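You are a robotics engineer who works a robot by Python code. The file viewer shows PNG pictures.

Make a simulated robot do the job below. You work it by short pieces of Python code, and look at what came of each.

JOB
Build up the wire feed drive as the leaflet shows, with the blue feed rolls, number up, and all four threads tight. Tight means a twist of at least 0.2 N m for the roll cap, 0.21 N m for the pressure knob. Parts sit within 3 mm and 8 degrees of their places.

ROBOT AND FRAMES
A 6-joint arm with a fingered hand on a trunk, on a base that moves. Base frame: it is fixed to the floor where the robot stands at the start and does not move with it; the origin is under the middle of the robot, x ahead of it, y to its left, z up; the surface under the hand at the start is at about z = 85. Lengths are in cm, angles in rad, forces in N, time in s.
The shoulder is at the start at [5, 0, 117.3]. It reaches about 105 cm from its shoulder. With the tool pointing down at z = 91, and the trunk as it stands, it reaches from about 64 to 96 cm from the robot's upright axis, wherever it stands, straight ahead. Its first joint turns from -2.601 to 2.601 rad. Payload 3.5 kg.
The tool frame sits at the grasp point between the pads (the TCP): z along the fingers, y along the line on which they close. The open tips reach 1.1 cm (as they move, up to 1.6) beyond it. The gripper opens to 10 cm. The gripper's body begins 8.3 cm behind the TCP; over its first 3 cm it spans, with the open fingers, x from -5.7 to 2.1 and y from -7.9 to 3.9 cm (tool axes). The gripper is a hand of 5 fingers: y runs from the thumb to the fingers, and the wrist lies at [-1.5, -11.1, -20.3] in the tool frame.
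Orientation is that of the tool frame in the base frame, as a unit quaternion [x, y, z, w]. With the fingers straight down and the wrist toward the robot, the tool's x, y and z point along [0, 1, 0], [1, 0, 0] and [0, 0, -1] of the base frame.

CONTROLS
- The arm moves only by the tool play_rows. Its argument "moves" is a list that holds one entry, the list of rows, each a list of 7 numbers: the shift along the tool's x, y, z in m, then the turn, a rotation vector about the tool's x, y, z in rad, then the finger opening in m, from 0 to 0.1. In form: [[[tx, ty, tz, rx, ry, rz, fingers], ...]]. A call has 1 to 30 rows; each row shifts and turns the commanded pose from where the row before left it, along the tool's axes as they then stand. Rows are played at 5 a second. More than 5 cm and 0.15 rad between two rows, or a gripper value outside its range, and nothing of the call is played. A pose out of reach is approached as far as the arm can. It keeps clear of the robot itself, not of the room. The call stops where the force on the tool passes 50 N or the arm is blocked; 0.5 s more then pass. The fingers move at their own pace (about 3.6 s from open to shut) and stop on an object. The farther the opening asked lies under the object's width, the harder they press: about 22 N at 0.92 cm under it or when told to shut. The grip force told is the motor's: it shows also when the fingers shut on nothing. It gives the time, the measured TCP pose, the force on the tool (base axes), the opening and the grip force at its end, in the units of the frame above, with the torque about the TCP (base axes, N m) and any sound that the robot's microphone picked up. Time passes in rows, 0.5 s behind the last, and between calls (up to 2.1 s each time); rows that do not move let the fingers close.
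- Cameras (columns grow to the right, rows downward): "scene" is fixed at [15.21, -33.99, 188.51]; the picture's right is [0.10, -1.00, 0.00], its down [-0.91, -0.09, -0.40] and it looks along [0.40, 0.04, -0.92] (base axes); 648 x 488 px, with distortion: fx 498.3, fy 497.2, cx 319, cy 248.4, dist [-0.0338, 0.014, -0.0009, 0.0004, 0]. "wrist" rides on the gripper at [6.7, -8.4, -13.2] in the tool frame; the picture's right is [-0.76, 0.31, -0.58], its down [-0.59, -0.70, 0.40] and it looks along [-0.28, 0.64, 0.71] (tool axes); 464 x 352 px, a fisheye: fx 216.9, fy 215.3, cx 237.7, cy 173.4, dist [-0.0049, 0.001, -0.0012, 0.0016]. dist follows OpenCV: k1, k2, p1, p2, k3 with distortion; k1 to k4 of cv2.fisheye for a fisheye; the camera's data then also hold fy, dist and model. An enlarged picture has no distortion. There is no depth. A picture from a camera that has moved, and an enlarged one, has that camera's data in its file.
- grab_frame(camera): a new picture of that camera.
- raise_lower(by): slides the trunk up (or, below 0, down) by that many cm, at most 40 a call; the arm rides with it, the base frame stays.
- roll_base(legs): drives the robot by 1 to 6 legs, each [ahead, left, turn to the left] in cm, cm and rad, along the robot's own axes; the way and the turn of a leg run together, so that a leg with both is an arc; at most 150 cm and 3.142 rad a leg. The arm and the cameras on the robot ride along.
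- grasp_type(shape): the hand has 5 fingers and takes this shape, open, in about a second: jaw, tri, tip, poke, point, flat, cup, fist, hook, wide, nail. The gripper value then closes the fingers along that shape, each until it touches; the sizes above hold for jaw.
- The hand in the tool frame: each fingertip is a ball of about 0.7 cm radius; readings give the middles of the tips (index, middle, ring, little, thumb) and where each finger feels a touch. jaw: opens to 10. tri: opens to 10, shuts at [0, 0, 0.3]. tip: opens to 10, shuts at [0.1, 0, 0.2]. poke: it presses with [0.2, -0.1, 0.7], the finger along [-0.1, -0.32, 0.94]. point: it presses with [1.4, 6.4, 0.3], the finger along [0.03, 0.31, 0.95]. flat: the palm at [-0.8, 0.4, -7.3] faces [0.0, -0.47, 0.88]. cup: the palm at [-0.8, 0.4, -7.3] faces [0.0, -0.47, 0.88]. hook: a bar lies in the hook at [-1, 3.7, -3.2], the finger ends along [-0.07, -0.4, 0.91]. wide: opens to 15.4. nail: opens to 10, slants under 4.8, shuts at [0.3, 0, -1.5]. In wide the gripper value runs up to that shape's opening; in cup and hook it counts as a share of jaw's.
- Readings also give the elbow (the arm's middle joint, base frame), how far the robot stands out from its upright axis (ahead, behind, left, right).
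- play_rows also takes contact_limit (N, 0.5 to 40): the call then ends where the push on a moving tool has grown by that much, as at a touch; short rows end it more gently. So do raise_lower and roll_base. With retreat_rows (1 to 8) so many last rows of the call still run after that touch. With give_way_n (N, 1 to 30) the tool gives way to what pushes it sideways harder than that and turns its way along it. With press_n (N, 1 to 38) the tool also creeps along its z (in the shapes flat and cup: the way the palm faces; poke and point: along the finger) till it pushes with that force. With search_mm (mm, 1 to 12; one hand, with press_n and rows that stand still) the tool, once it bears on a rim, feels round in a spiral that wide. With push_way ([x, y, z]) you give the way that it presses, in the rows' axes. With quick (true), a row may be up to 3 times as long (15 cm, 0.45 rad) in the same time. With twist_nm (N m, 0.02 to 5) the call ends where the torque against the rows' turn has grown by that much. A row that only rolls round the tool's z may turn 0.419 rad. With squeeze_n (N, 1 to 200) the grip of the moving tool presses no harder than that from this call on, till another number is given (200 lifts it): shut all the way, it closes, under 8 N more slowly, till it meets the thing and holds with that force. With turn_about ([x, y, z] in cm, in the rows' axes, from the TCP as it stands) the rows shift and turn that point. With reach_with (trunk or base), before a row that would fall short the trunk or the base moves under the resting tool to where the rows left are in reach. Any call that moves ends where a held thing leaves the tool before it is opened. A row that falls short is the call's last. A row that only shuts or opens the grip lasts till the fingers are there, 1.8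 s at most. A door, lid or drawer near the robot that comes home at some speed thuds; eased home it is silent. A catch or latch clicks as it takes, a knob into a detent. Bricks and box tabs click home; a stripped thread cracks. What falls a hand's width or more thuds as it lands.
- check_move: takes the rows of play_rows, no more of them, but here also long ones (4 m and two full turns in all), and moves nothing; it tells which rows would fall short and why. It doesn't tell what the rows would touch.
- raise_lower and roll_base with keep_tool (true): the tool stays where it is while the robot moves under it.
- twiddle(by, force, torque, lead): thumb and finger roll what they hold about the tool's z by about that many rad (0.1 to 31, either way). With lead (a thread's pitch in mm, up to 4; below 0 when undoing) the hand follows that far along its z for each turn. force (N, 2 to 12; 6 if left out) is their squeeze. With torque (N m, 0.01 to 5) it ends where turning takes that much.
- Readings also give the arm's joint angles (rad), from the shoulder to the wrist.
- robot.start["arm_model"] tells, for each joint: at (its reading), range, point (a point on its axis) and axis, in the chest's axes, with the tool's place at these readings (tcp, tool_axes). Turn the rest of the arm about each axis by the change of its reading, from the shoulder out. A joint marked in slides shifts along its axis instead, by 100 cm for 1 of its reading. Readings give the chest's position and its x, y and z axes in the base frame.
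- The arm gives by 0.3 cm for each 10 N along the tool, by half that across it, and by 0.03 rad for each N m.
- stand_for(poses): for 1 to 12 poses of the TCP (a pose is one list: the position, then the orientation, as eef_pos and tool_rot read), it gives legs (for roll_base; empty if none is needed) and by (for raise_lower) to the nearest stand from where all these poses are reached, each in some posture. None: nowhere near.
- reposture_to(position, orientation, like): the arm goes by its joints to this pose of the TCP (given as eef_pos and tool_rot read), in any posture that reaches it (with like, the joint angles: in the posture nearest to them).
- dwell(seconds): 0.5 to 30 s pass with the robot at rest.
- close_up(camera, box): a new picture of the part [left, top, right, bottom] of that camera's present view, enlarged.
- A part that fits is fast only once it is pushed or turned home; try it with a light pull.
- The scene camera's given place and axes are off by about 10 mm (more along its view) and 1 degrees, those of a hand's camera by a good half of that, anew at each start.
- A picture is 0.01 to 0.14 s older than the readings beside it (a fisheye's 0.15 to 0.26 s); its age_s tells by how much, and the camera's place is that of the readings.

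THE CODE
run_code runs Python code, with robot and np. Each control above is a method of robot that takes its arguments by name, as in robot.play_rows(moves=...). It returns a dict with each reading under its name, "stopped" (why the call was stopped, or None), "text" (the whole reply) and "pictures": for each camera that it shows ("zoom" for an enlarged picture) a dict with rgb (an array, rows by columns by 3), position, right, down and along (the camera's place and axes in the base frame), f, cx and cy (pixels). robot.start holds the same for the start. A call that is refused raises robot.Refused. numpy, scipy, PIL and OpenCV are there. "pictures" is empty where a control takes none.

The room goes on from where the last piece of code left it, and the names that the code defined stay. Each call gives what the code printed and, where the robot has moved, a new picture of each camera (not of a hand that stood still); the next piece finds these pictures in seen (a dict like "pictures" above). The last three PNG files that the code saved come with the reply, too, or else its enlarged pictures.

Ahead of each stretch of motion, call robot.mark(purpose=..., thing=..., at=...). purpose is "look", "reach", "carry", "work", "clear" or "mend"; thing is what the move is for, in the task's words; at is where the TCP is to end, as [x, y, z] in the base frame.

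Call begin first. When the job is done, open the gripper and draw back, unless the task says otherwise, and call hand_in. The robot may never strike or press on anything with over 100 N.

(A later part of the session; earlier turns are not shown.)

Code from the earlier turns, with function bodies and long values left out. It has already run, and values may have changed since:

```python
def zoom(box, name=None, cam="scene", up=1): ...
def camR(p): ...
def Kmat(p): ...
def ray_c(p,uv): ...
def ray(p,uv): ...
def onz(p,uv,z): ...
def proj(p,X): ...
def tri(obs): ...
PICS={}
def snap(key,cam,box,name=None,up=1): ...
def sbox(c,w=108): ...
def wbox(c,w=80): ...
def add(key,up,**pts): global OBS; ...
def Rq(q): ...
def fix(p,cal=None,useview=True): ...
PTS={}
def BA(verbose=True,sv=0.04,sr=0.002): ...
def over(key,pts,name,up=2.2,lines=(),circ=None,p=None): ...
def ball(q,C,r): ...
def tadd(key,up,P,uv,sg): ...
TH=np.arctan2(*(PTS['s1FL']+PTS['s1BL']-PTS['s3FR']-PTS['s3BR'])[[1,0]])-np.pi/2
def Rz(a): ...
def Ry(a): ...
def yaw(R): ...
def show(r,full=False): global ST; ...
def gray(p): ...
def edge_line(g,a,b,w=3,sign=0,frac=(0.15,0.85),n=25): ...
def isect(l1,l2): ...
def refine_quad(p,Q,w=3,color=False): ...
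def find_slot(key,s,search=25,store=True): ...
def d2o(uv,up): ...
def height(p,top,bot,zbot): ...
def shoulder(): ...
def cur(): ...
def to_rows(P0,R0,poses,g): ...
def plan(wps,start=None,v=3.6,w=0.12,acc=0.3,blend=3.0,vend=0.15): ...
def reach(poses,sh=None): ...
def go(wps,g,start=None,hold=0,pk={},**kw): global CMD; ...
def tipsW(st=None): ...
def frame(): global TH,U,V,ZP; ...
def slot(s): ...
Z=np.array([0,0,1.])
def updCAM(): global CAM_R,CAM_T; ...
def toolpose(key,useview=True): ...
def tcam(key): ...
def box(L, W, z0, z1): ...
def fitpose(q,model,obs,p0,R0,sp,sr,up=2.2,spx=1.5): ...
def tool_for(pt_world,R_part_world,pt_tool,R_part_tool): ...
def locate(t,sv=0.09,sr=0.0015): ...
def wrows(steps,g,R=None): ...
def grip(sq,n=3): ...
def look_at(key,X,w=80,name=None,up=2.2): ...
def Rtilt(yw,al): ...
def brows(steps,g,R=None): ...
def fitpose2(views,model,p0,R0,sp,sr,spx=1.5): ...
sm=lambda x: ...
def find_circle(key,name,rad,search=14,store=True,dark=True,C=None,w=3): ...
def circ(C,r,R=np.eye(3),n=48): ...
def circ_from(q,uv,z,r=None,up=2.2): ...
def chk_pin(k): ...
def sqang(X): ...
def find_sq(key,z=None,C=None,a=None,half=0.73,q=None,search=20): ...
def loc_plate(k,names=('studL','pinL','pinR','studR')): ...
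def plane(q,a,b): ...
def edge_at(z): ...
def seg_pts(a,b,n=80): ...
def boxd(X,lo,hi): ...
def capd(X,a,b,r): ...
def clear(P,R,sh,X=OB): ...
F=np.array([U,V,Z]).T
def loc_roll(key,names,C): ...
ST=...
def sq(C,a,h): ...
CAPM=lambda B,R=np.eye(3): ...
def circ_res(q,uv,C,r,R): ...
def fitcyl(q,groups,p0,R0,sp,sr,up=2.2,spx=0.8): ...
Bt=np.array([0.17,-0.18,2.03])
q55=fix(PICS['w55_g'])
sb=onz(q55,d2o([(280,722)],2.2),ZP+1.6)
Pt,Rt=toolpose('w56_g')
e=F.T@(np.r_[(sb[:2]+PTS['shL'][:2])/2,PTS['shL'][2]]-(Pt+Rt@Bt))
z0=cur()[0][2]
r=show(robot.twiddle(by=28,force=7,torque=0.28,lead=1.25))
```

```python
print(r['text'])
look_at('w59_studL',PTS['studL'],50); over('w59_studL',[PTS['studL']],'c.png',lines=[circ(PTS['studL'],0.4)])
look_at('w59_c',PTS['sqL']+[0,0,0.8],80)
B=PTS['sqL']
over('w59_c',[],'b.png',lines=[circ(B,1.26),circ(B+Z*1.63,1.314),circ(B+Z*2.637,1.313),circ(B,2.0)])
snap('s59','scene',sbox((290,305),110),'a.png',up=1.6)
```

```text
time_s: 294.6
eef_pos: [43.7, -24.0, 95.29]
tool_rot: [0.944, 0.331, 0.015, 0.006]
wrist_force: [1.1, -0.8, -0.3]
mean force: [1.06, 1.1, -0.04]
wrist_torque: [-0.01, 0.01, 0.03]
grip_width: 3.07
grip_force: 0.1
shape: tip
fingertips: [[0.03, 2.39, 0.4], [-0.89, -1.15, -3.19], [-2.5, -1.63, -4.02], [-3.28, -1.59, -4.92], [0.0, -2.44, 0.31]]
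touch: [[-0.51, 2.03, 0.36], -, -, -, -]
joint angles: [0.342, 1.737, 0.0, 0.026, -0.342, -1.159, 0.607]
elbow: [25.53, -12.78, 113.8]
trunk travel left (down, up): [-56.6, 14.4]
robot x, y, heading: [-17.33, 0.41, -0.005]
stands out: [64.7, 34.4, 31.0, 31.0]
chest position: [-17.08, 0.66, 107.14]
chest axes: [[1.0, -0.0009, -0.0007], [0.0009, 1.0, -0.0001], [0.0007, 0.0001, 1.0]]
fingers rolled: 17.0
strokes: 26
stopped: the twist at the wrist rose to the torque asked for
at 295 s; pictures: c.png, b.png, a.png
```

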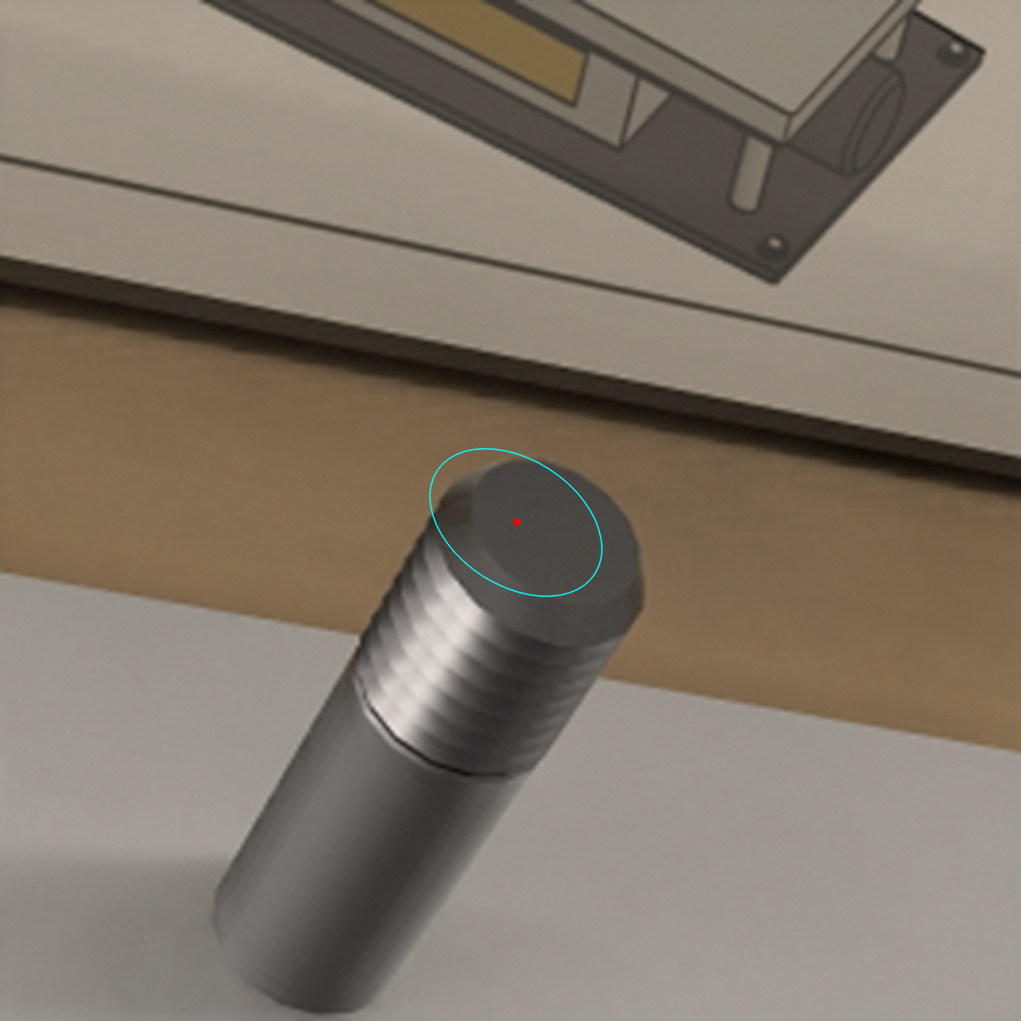

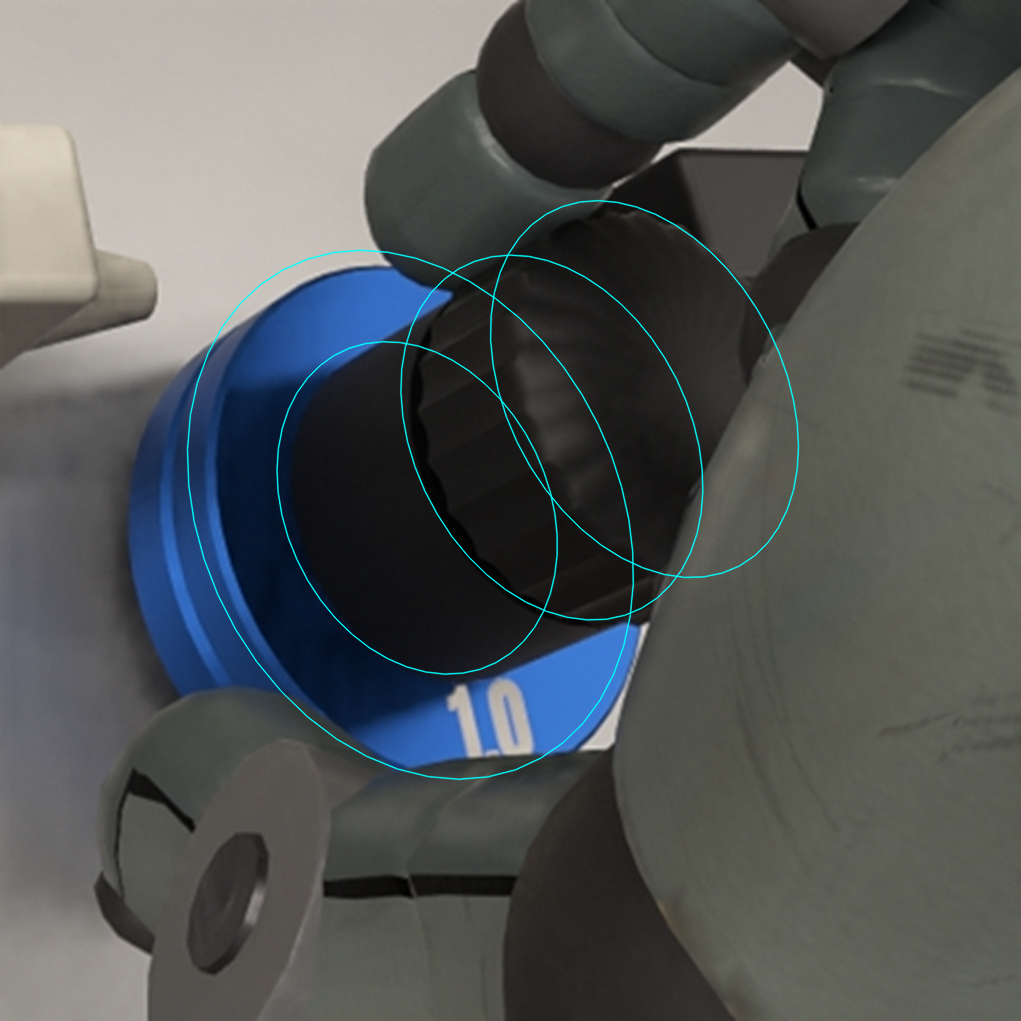

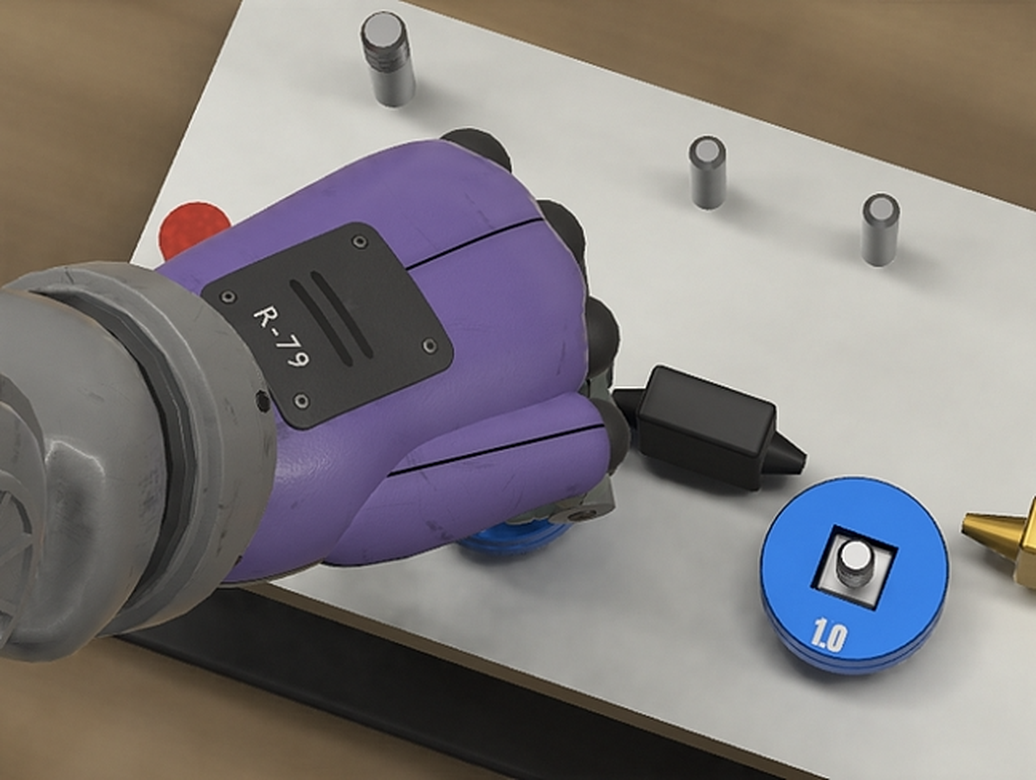

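```python
add('w59_studL',2.2,studL=(556,531)); locate(ST['time_s'])
Pt,Rt=toolpose('w59_c'); print(F.T@(Pt-PTS['shL']),yaw(Rt)-TH)
Rn=Ry(yaw(Rt)+0.1)
AX=PTS['shL']+F@[0.0,0,0]
G=np.r_[AX[:2],95.6]-Rn@np.array([0.1,-0.08,0])
robot.mark(purpose='work',thing='first roll cap',at=[float(x) for x in G])
r=go([(G,Rn)],4.6,start=(Pt,Rt),hold=2,pk=dict(v=0.6,acc=0.15,vend=0.1))
snap('w60_g','wrist',wbox((222,209),80))
look_at('w60_studL',PTS['studL'],50); over('w60_studL',[PTS['studL']],'c.png',lines=[circ(PTS['studL'],0.4)])
over('w60_g',[],'b.png',lines=[circ(B,1.26),circ(B+Z*1.63,1.314),circ(B+Z*2.637,1.313),circ(B,2.0)])
```

```text
view 294.6 [ 0.077  0.147 -0.032 -0.     0.     0.   ] cost 1.6 1
[-0.166  1.895  0.901] -0.6366803003046358
n=12 wrist dist 50.5..51.2 (48..81) bend 1.15..1.16
time_s: 297.2
eef_pos: [43.38, -26.01, 95.73]
tool_rot: [0.926, 0.378, 0.0, 0.0]
wrist_force: [-0.4, 0.1, -0.3]
mean force: [0.11, 0.29, 0.2]
wrist_torque: [0.02, -0.05, 0.04]
grip_width: 4.63
grip_force: 0.1
fingertips: [[-0.08, 2.99, 0.45], [-0.89, -1.15, -3.19], [-2.5, -1.63, -4.02], [-3.28, -1.59, -4.92], [-0.06, -3.14, 0.32]]
joint angles: [0.4, 1.745, 0.0, 0.035, -0.257, -1.148, 0.429]
joints allow a turn about the tool's z of: [1.571, -1.396]
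robot x, y, heading: [-17.33, 0.41, -0.005]
chest position: [-17.09, 0.66, 107.14]
err [ 0.092 -0.106  0.13 ] [0.    0.    0.001]
at 297 s; pictures: scene, wrist, c.png, b.png
```

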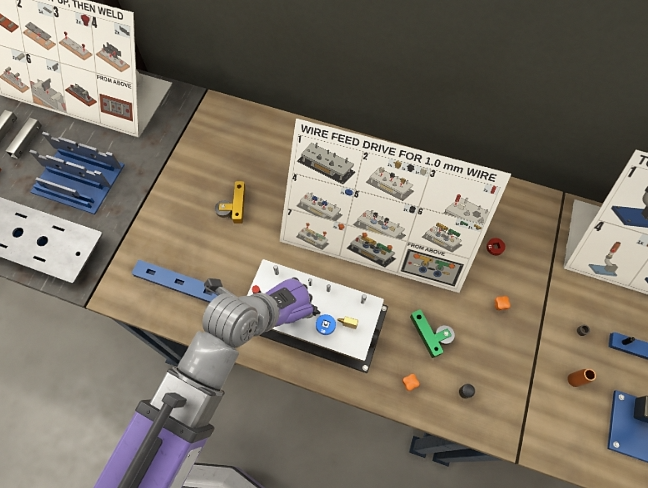

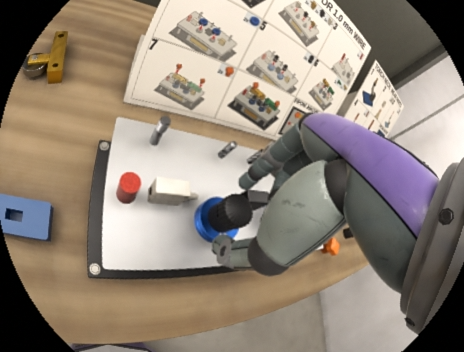

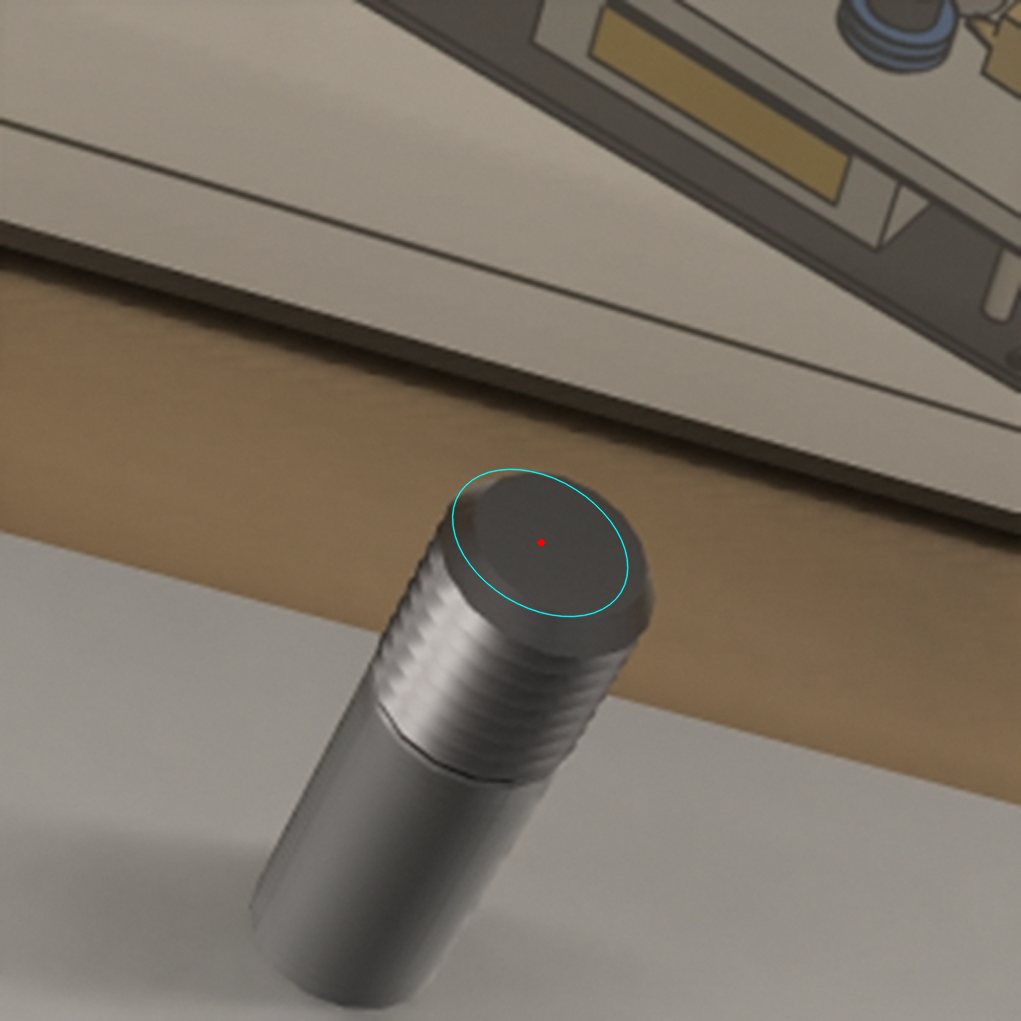

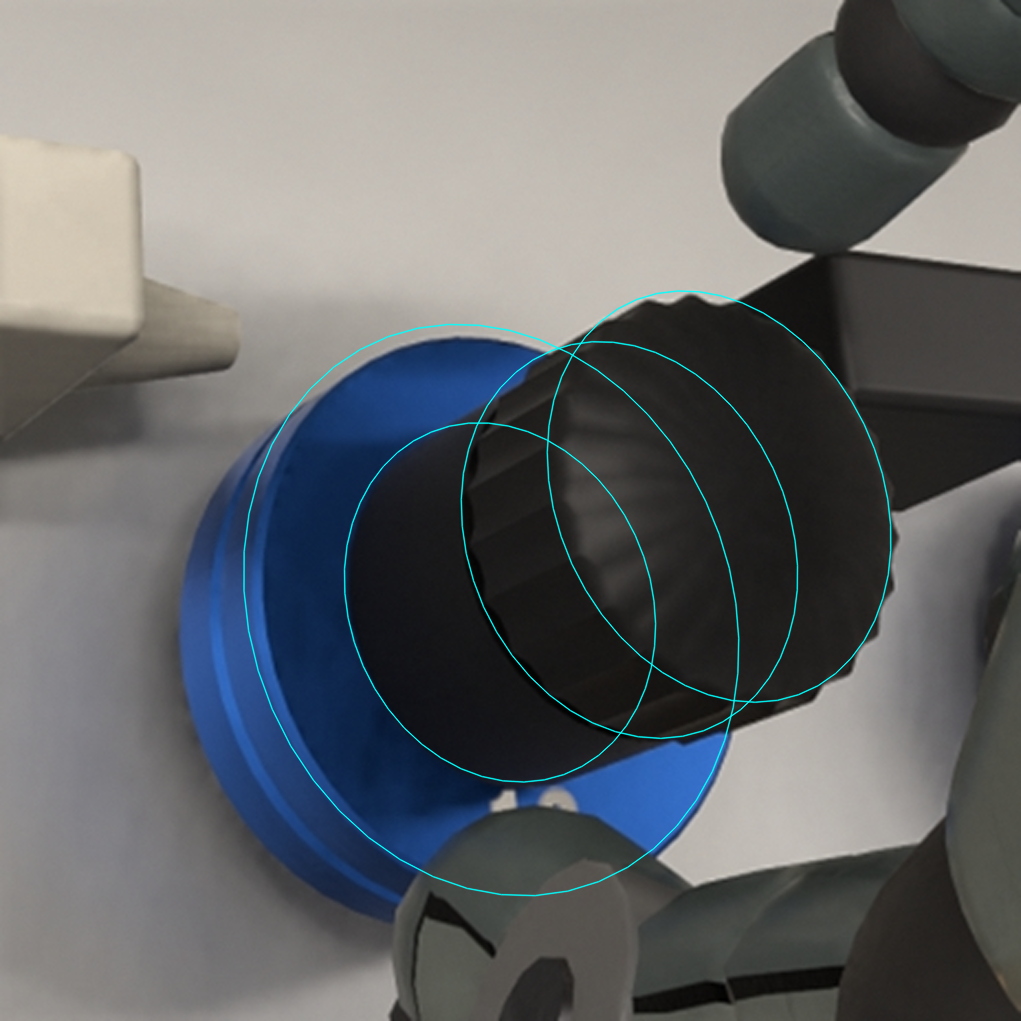

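```python
add('w60_studL',2.2,studL=(556,545)); locate(ST['time_s'])
Pt,Rt=toolpose('w60_g'); c=Rt.T@(PTS['sqL']+Z*1.9-Pt); print('cap in tool',c)
d=c-np.array([0.08,-0.1,0.32])
rows=[[d[0]/200,d[1]/200,d[2]/200,0,0,0,0.04],[d[0]/200,d[1]/200,d[2]/200,0,0,0,0.034],[0,0,0,0,0,0,0],[0,0,0,0,0,0,0],[0,0,0,0,0,0,0]]
r=show(robot.play_rows(moves=[[[float(x) for x in w] for w in rows]],squeeze_n=14))
snap('w61_g','wrist',wbox((222,209),80),'b.png',up=2.2)
```

```text
view 297.2 [ 0.02   0.058 -0.014 -0.     0.     0.   ] cost 0.2 1
cap in tool [ 0.085 -0.233  0.464]
time_s: 299.8
eef_pos: [43.31, -25.88, 95.47]
tool_rot: [0.926, 0.378, 0.0, 0.001]
wrist_force: [-0.4, -0.2, 0.7]
mean force: [-0.44, -0.15, -0.09]
wrist_torque: [-0.01, 0.0, -0.03]
grip_width: 2.57
grip_force: 14.0
fingertips: [[0.07, 1.7, 0.2], [-0.82, -1.62, -4.34], [-2.3, -1.95, -5.01], [-3.14, -1.7, -6.16], [0.07, -1.79, 0.19]]
touch: [[0.12, 1.22, 0.24], -, -, -, [0.04, -1.31, 0.21]]
joint angles: [0.398, 1.742, 0.0, 0.033, -0.258, -1.147, 0.433]
joints allow a turn about the tool's z of: [1.571, -1.396]
robot x, y, heading: [-17.33, 0.41, -0.005]
chest position: [-17.09, 0.66, 107.14]
at 300 s; pictures: scene, wrist, b.png
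```

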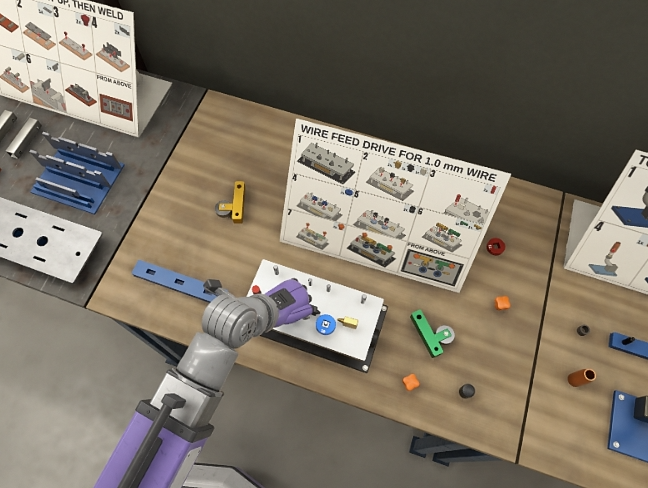

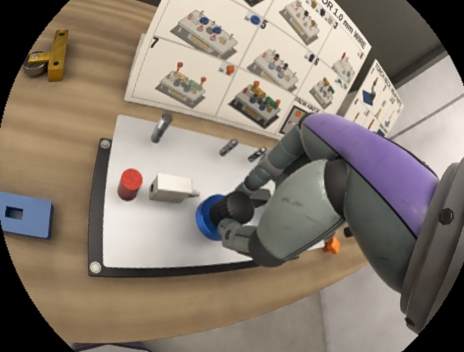

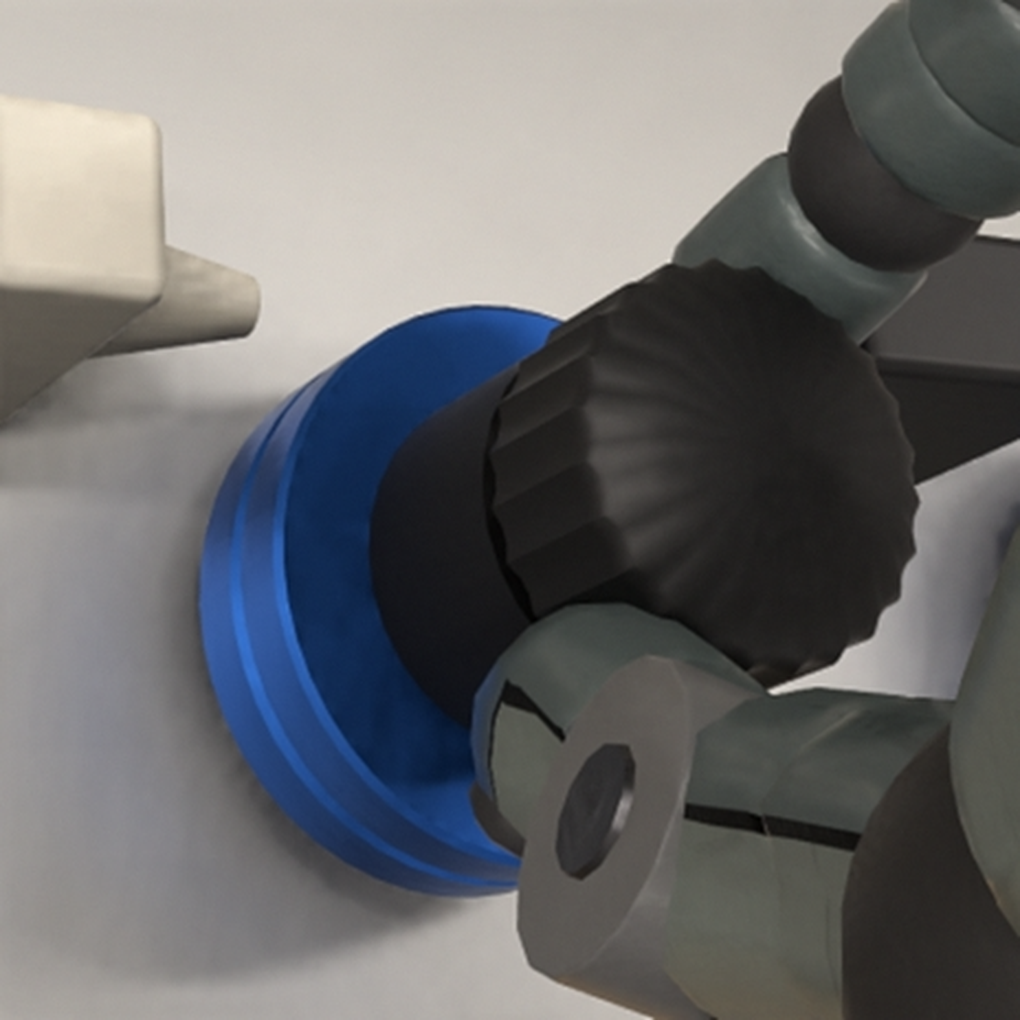

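```python
y0=yaw(cur()[1])
r=show(robot.play_rows(moves=[[[0,0,0,0,0,0.035,0.0]]*18],twist_nm=0.26,turn_about=[0.08,-0.05,0.0]))
print('turned',y0-yaw(cur()[1]), F.T@(cur()[0]-PTS['shL']))
snap('w62_g','wrist',wbox((222,209),80),'b.png',up=2.2)
```

```text
time_s: 303.2
eef_pos: [43.28, -25.83, 95.5]
tool_rot: [0.975, 0.221, 0.002, 0.001]
wrist_force: [1.9, -0.8, -0.6]
wrist_torque: [0.0, -0.05, 0.26]
grip_width: 2.47
grip_force: 13.7
fingertips: [[0.11, 1.81, 0.36], [-0.76, -1.64, -4.89], [-2.29, -1.99, -5.43], [-3.14, -1.66, -6.26], [-0.18, -1.68, 0.14]]
touch: [[-0.02, 1.46, 0.33], -, -, -, [-0.19, -1.17, 0.21]]
joint angles: [0.332, 1.737, 0.0, 0.047, -0.464, -1.278, 0.826]
joints allow a turn about the tool's z of: [1.222, -1.745]
robot x, y, heading: [-17.34, 0.41, -0.005]
chest position: [-17.07, 0.66, 107.14]
stopped in row 11: the torque grew by the amount asked; the commanded pose is now the measured one
turned 0.32932831747398084 [-0.009 -0.058  1.106]
at 303 s; pictures: scene, wrist, b.png
```

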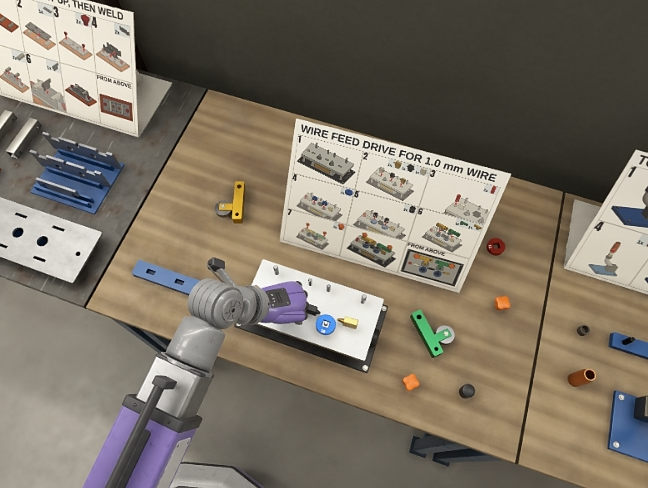

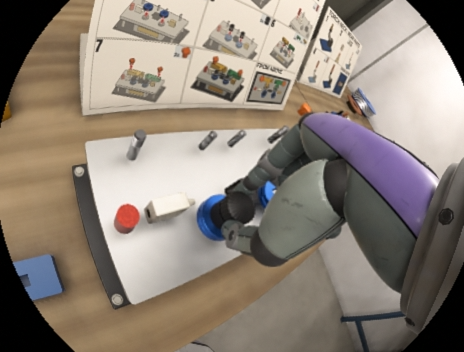

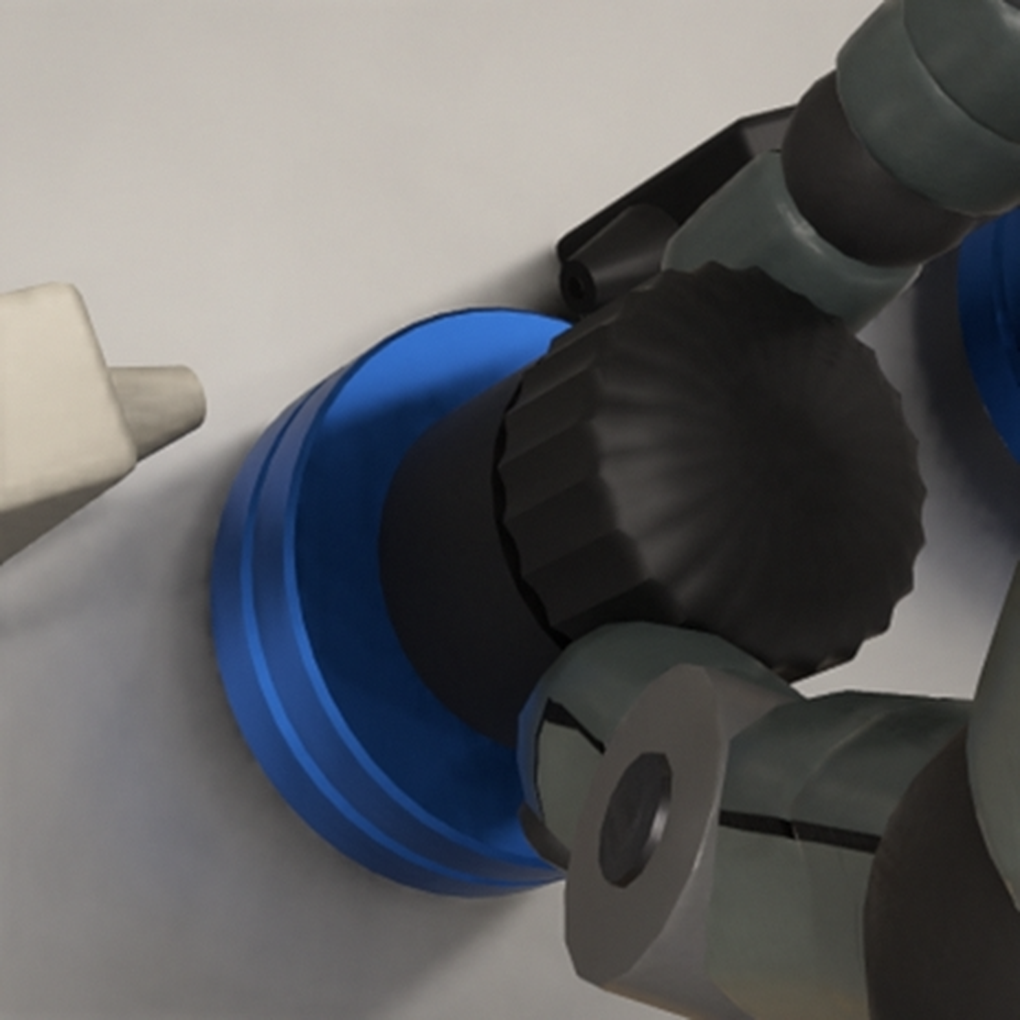

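```python
r=robot.dwell(seconds=0.5); ST=r; print(r['wrist_torque'],r['wrist_force'],r['time_s'])
c=proj(fix(seen['scene']|{'cam':'scene'}),PTS['cap2']-[0,0,1.3]); snap('s62_cap2','scene',sbox([float(c[0]),float(c[1])],30))
B2c=np.r_[PTS['cap2'][:2],85.0]
CM=lambda B,R=np.eye(3):[circ(B,1.26,R),circ(B+R[:,2]*1.63,1.314,R),circ(B+R[:,2]*2.637,1.313,R)]
over('s62_cap2',[],'a.png',up=1.6,lines=CM(B2c)); over('w32_cap',[],'b.png',lines=CM(B2c))
for yw in (0,-0.3,-0.6,-0.9):
    print(yw,reach([(np.r_[PTS['cap2'][:2],87.2],Ry(TH+yw))]),reach([(np.r_[PTS['shR'][:2],95.5],Ry(TH+yw))]))
```

```text
[-0.01, -0.01, 0.29] [1.9, -0.8, -0.1] 303.8
0 n=1 wrist dist 70.1..70.1 (48..81) bend 1.16..1.16 n=1 wrist dist 54.1..54.1 (48..81) bend 1.14..1.14
-0.3 n=1 wrist dist 67.7..67.7 (48..81) bend 1.02..1.02 n=1 wrist dist 52.9..52.9 (48..81) bend 1.09..1.09
-0.6 n=1 wrist dist 66.3..66.3 (48..81) bend 0.94..0.94 n=1 wrist dist 53.0..53.0 (48..81) bend 1.12..1.12
-0.9 n=1 wrist dist 65.9..65.9 (48..81) bend 0.95..0.95 n=1 wrist dist 54.1..54.1 (48..81) bend 1.23..1.23
at 304 s; pictures: scene, wrist, a.png, b.png
```

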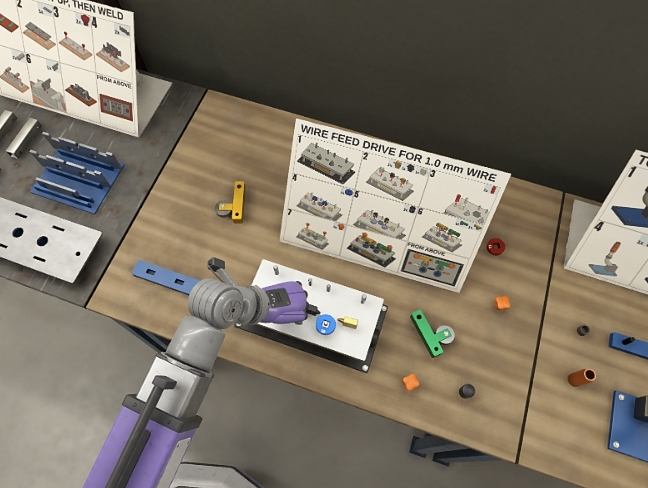

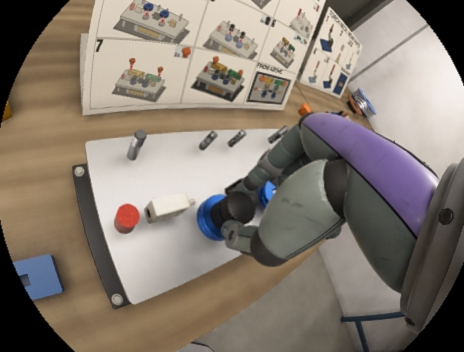

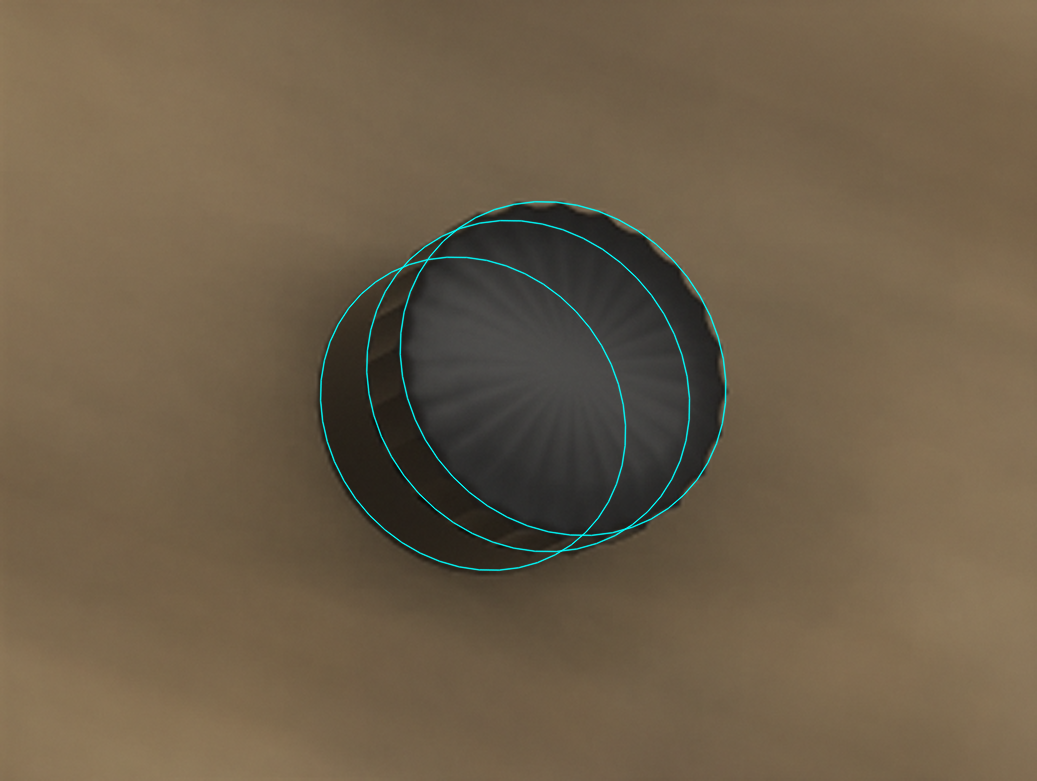

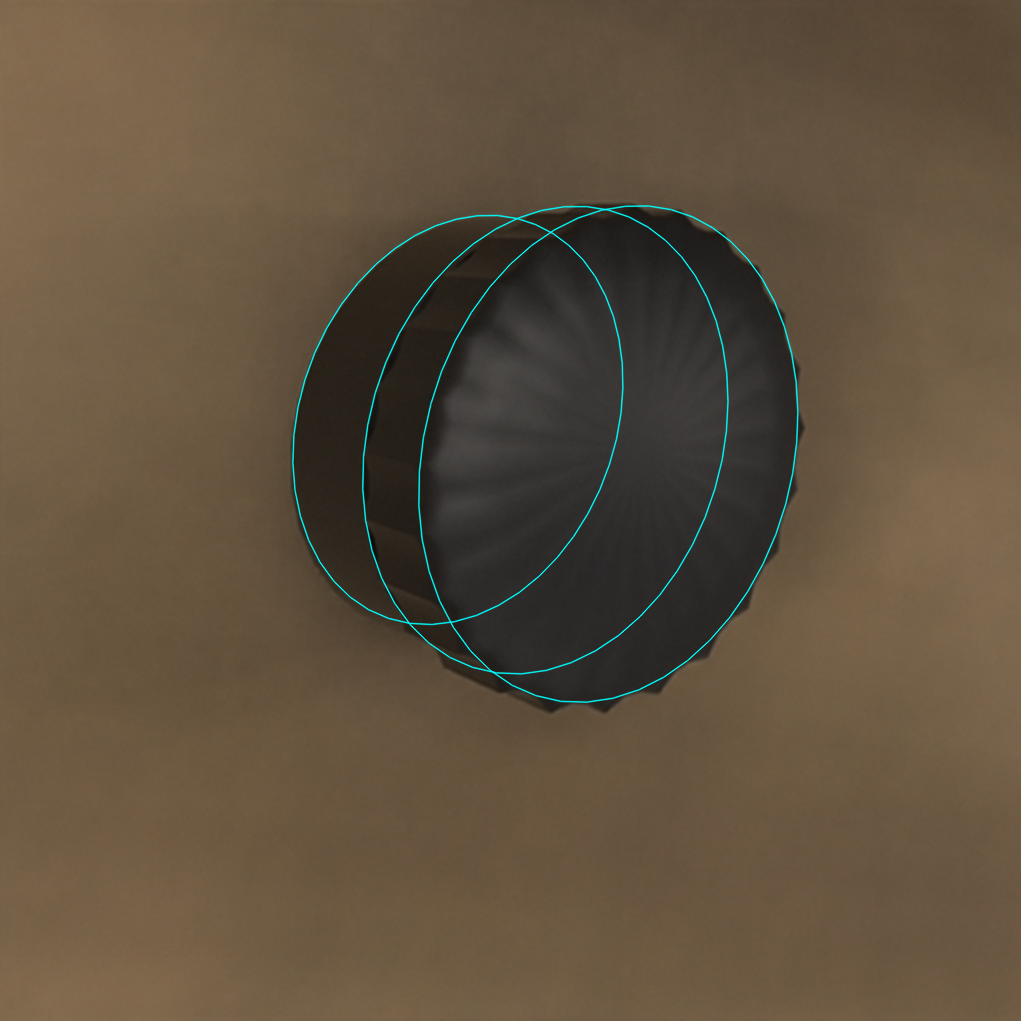

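```python
P,R=cur()
Rc2=Ry(TH-0.25)
G2=np.r_[PTS['cap2'][:2],87.25]-Rc2@np.array([0.08,-0.05,0])
wps=[(P+[0,0,4.5],R),(np.r_[G2[:2],98.5]+F@[0,2,0],Rc2),(G2+[0,0,2.8],Rc2)]
pk=dict(blend=[2,6],v=3.2,acc=0.2,vend=0.1)
print(np.array([F.T@p for p,_ in plan(wps,**pk)]).round(1))
robot.mark(purpose='clear',thing='first roll cap',at=[float(x) for x in wps[0][0]])
r=show(robot.play_rows(moves=[[[0,0,0,0,0,0,0.042]]],squeeze_n=7))
if ST['grip_force']<2:
    robot.mark(purpose='reach',thing='second roll cap',at=[float(x) for x in G2])
    r=go(wps,4.2,start=((P+cur()[0])/2,cur()[1]),hold=1,pk=pk)
    look_at('w63_cap',PTS['cap2']-[0,0,1],70); over('w63_cap',[],'b.png',lines=CM(B2c))
    snap('s63','scene',sbox((305,314),120),'a.png',up=1.6)
```

```text
[[ 48.5 -13.8  96.1]
 [ 48.5 -13.8  97.3]
 [ 48.5 -14.   99.1]
 [ 48.3 -16.1  99.9]
 [ 48.2 -19.   99.8]
 [ 48.  -22.1  99.7]
 [ 47.9 -25.2  99.5]
 [ 47.7 -28.2  99.4]
 [ 47.6 -31.3  99.3]
 [ 47.4 -34.4  99.2]
 [ 47.3 -37.4  99. ]
 [ 47.1 -40.5  98.9]
 [ 47.  -43.6  98.8]
 [ 46.8 -46.6  98.5]
 [ 46.7 -49.2  97.5]
 [ 46.6 -51.   95.7]
 [ 46.6 -51.9  93.9]
 [ 46.6 -52.3  92.4]
 [ 46.6 -52.6  91.2]
 [ 46.6 -52.8  90.4]
 [ 46.6 -52.9  90. ]]
time_s: 305.5
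eef_pos: [43.31, -25.76, 95.49]
tool_rot: [0.976, 0.219, 0.002, 0.001]
wrist_force: [0.0, 0.1, -0.1]
mean force: [0.71, -0.43, -0.15]
wrist_torque: [-0.02, -0.02, 0.0]
grip_width: 4.4
grip_force: 0.0
fingertips: [[0.05, 2.84, 0.37], [-0.92, -1.2, -3.26], [-2.43, -1.66, -4.18], [-3.25, -1.72, -5.14], [-0.11, -2.9, 0.19]]
joint angles: [0.332, 1.738, 0.0, 0.047, -0.466, -1.283, 0.829]
joints allow a turn about the tool's z of: [1.222, -1.745]
robot x, y, heading: [-17.33, 0.41, -0.005]
chest position: [-17.09, 0.67, 107.14]
n=22 wrist dist 52.8..68.3 (48..81) bend 1.08..1.33
time_s: 310.9
eef_pos: [31.4, -63.04, 90.17]
tool_rot: [0.863, 0.505, -0.001, -0.001]
wrist_force: [0.3, -0.5, 0.0]
wrist_torque: [0.02, -0.01, 0.01]
grip_width: 4.4
grip_force: 0.0
fingertips: [[0.05, 2.84, 0.37], [-0.86, -1.21, -3.29], [-2.34, -1.72, -4.13], [-3.33, -1.57, -4.93], [-0.11, -2.9, 0.19]]
joint angles: [1.061, 1.623, 0.0, 0.202, 0.363, -1.08, -0.632]
joints allow a turn about the tool's z of: [2.443, -0.873]
robot x, y, heading: [-17.33, 0.41, -0.005]
chest position: [-17.32, 0.48, 107.22]
err [-0.02   0.049  0.12 ] [ 0.001  0.003 -0.002]
at 311 s; pictures: scene, wrist, b.png, a.png
```

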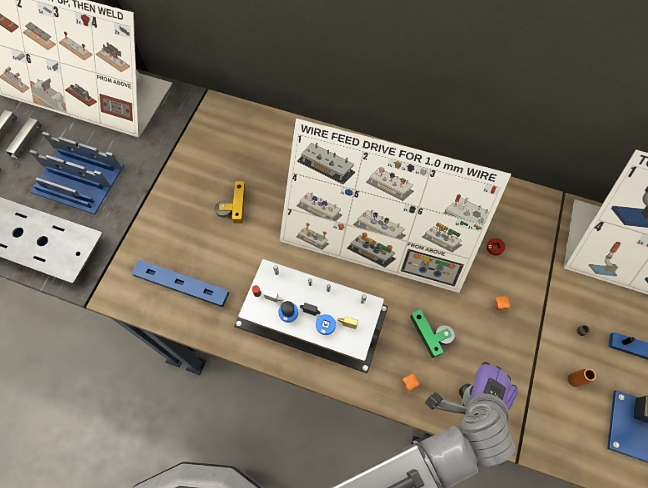

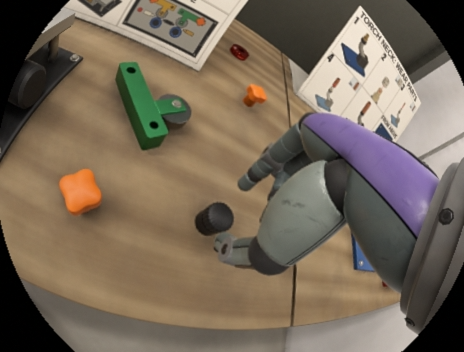

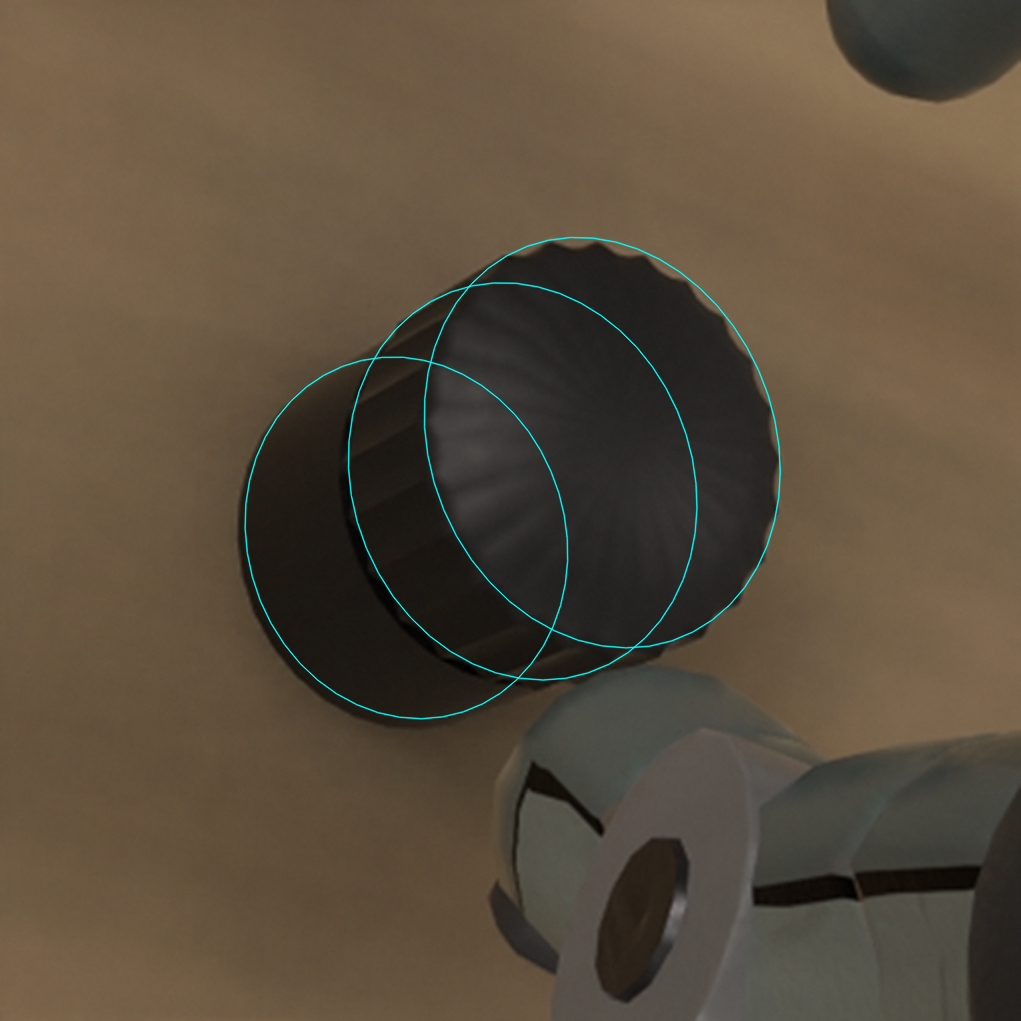

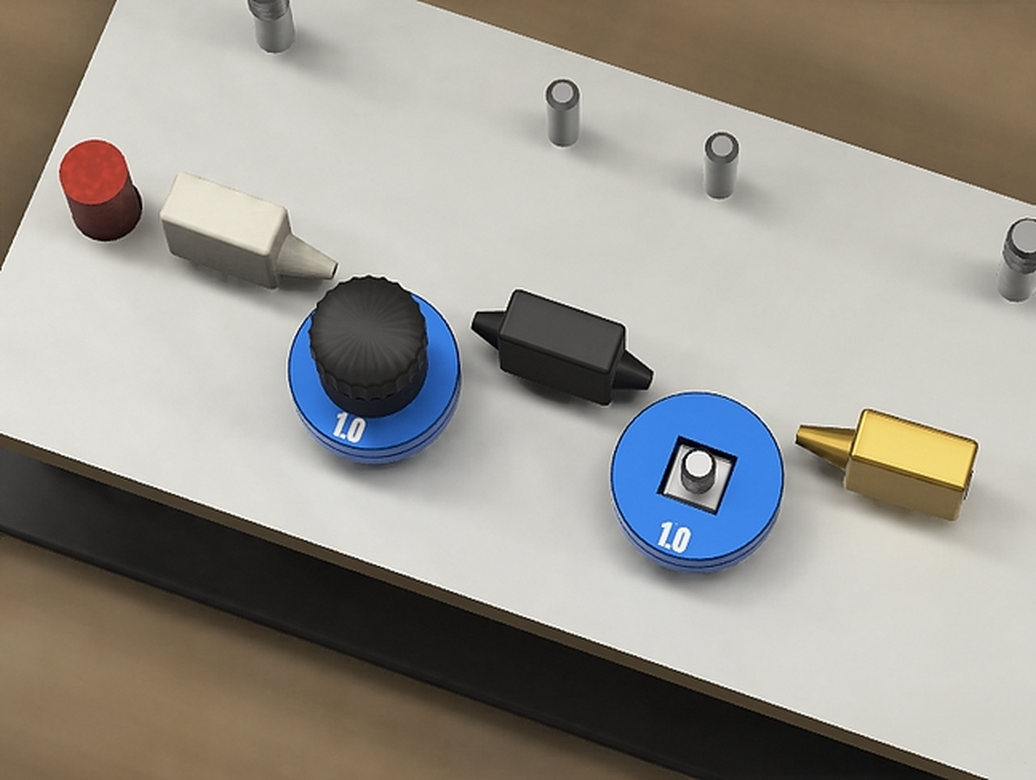

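```python
snap('w63_k1','wrist',wbox((81,192),70),'a.png',up=2.2)
snap('w63_k2','wrist',wbox((254,95),44))
snap('w63_gr','wrist',wbox((150,105),100),'c.png',up=2.2)
q=fix(PICS['w63_cap']); Pt,Rt=toolpose('w63_cap')
b=circ_from(q,[[262,432],[243,480],[238,530],[250,595],[285,665],[345,713],[415,727]],85.0,r=1.26)
print(F.T@(b-B2c))
PTS['cap2b']=B2c; add('w63_cap',1,cap2b=proj(q,b))
G=np.r_[b[:2],87.3]-Rc2@np.array([0.08,-0.05,0])
r=go([(G,Rc2)],lambda n:np.linspace(4.1,3.4,n),start=(Pt,Rt),pk=dict(v=1.0,acc=0.3,vend=0.2))
r=grip(7,3)
snap('w64_g','wrist',wbox((225,207),80),'b.png',up=2.2)
locate(PICS['w63_cap']['t'])
```

```text
free radius 1.283 res [ 0.015  0.004 -0.008 -0.019  0.006  0.012  0.001]
[-0.069  0.041  0.   ]
n=6 wrist dist 68.1..68.2 (48..81) bend 1.04..1.08
time_s: 312.6
eef_pos: [31.29, -63.0, 87.31]
tool_rot: [0.861, 0.509, 0.004, 0.001]
wrist_force: [-0.5, 0.0, -0.4]
wrist_torque: [0.0, 0.0, 0.01]
grip_width: 3.44
grip_force: 0.0
fingertips: [[0.02, 2.45, 0.33], [-0.9, -1.28, -3.19], [-2.34, -1.72, -4.13], [-3.33, -1.57, -4.93], [0.03, -2.5, 0.21]]
joint angles: [1.065, 1.578, 0.0, 0.201, 0.387, -1.042, -0.665]
joints allow a turn about the tool's z of: [2.443, -1.222]
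robot x, y, heading: [-17.33, 0.41, -0.005]
chest position: [-17.32, 0.47, 107.22]
err [-0.073  0.032  0.01 ] [ 0.002 -0.008  0.007]
time_s: 314.4
eef_pos: [31.3, -63.0, 87.31]
tool_rot: [0.861, 0.509, 0.004, 0.001]
wrist_force: [0.5, 0.9, -0.4]
mean force: [0.09, -0.1, 0.06]
wrist_torque: [-0.01, 0.02, 0.0]
grip_width: 2.54
grip_force: 6.8
fingertips: [[0.11, 1.72, 0.4], [-0.82, -1.56, -4.37], [-2.34, -1.94, -5.02], [-3.22, -1.84, -6.0], [0.08, -1.93, 0.21]]
touch: [[0.13, 1.19, 0.22], -, -, -, [0.02, -1.48, 0.26]]
joint angles: [1.065, 1.578, 0.0, 0.201, 0.387, -1.042, -0.665]
joints allow a turn about the tool's z of: [2.443, -1.222]
robot x, y, heading: [-17.33, 0.41, -0.005]
chest position: [-17.32, 0.47, 107.22]
view 310.9 [ 0.046 -0.038  0.031 -0.    -0.    -0.   ] cost 0.3 1
at 314 s; pictures: scene, wrist, a.png, c.png, b.png
```

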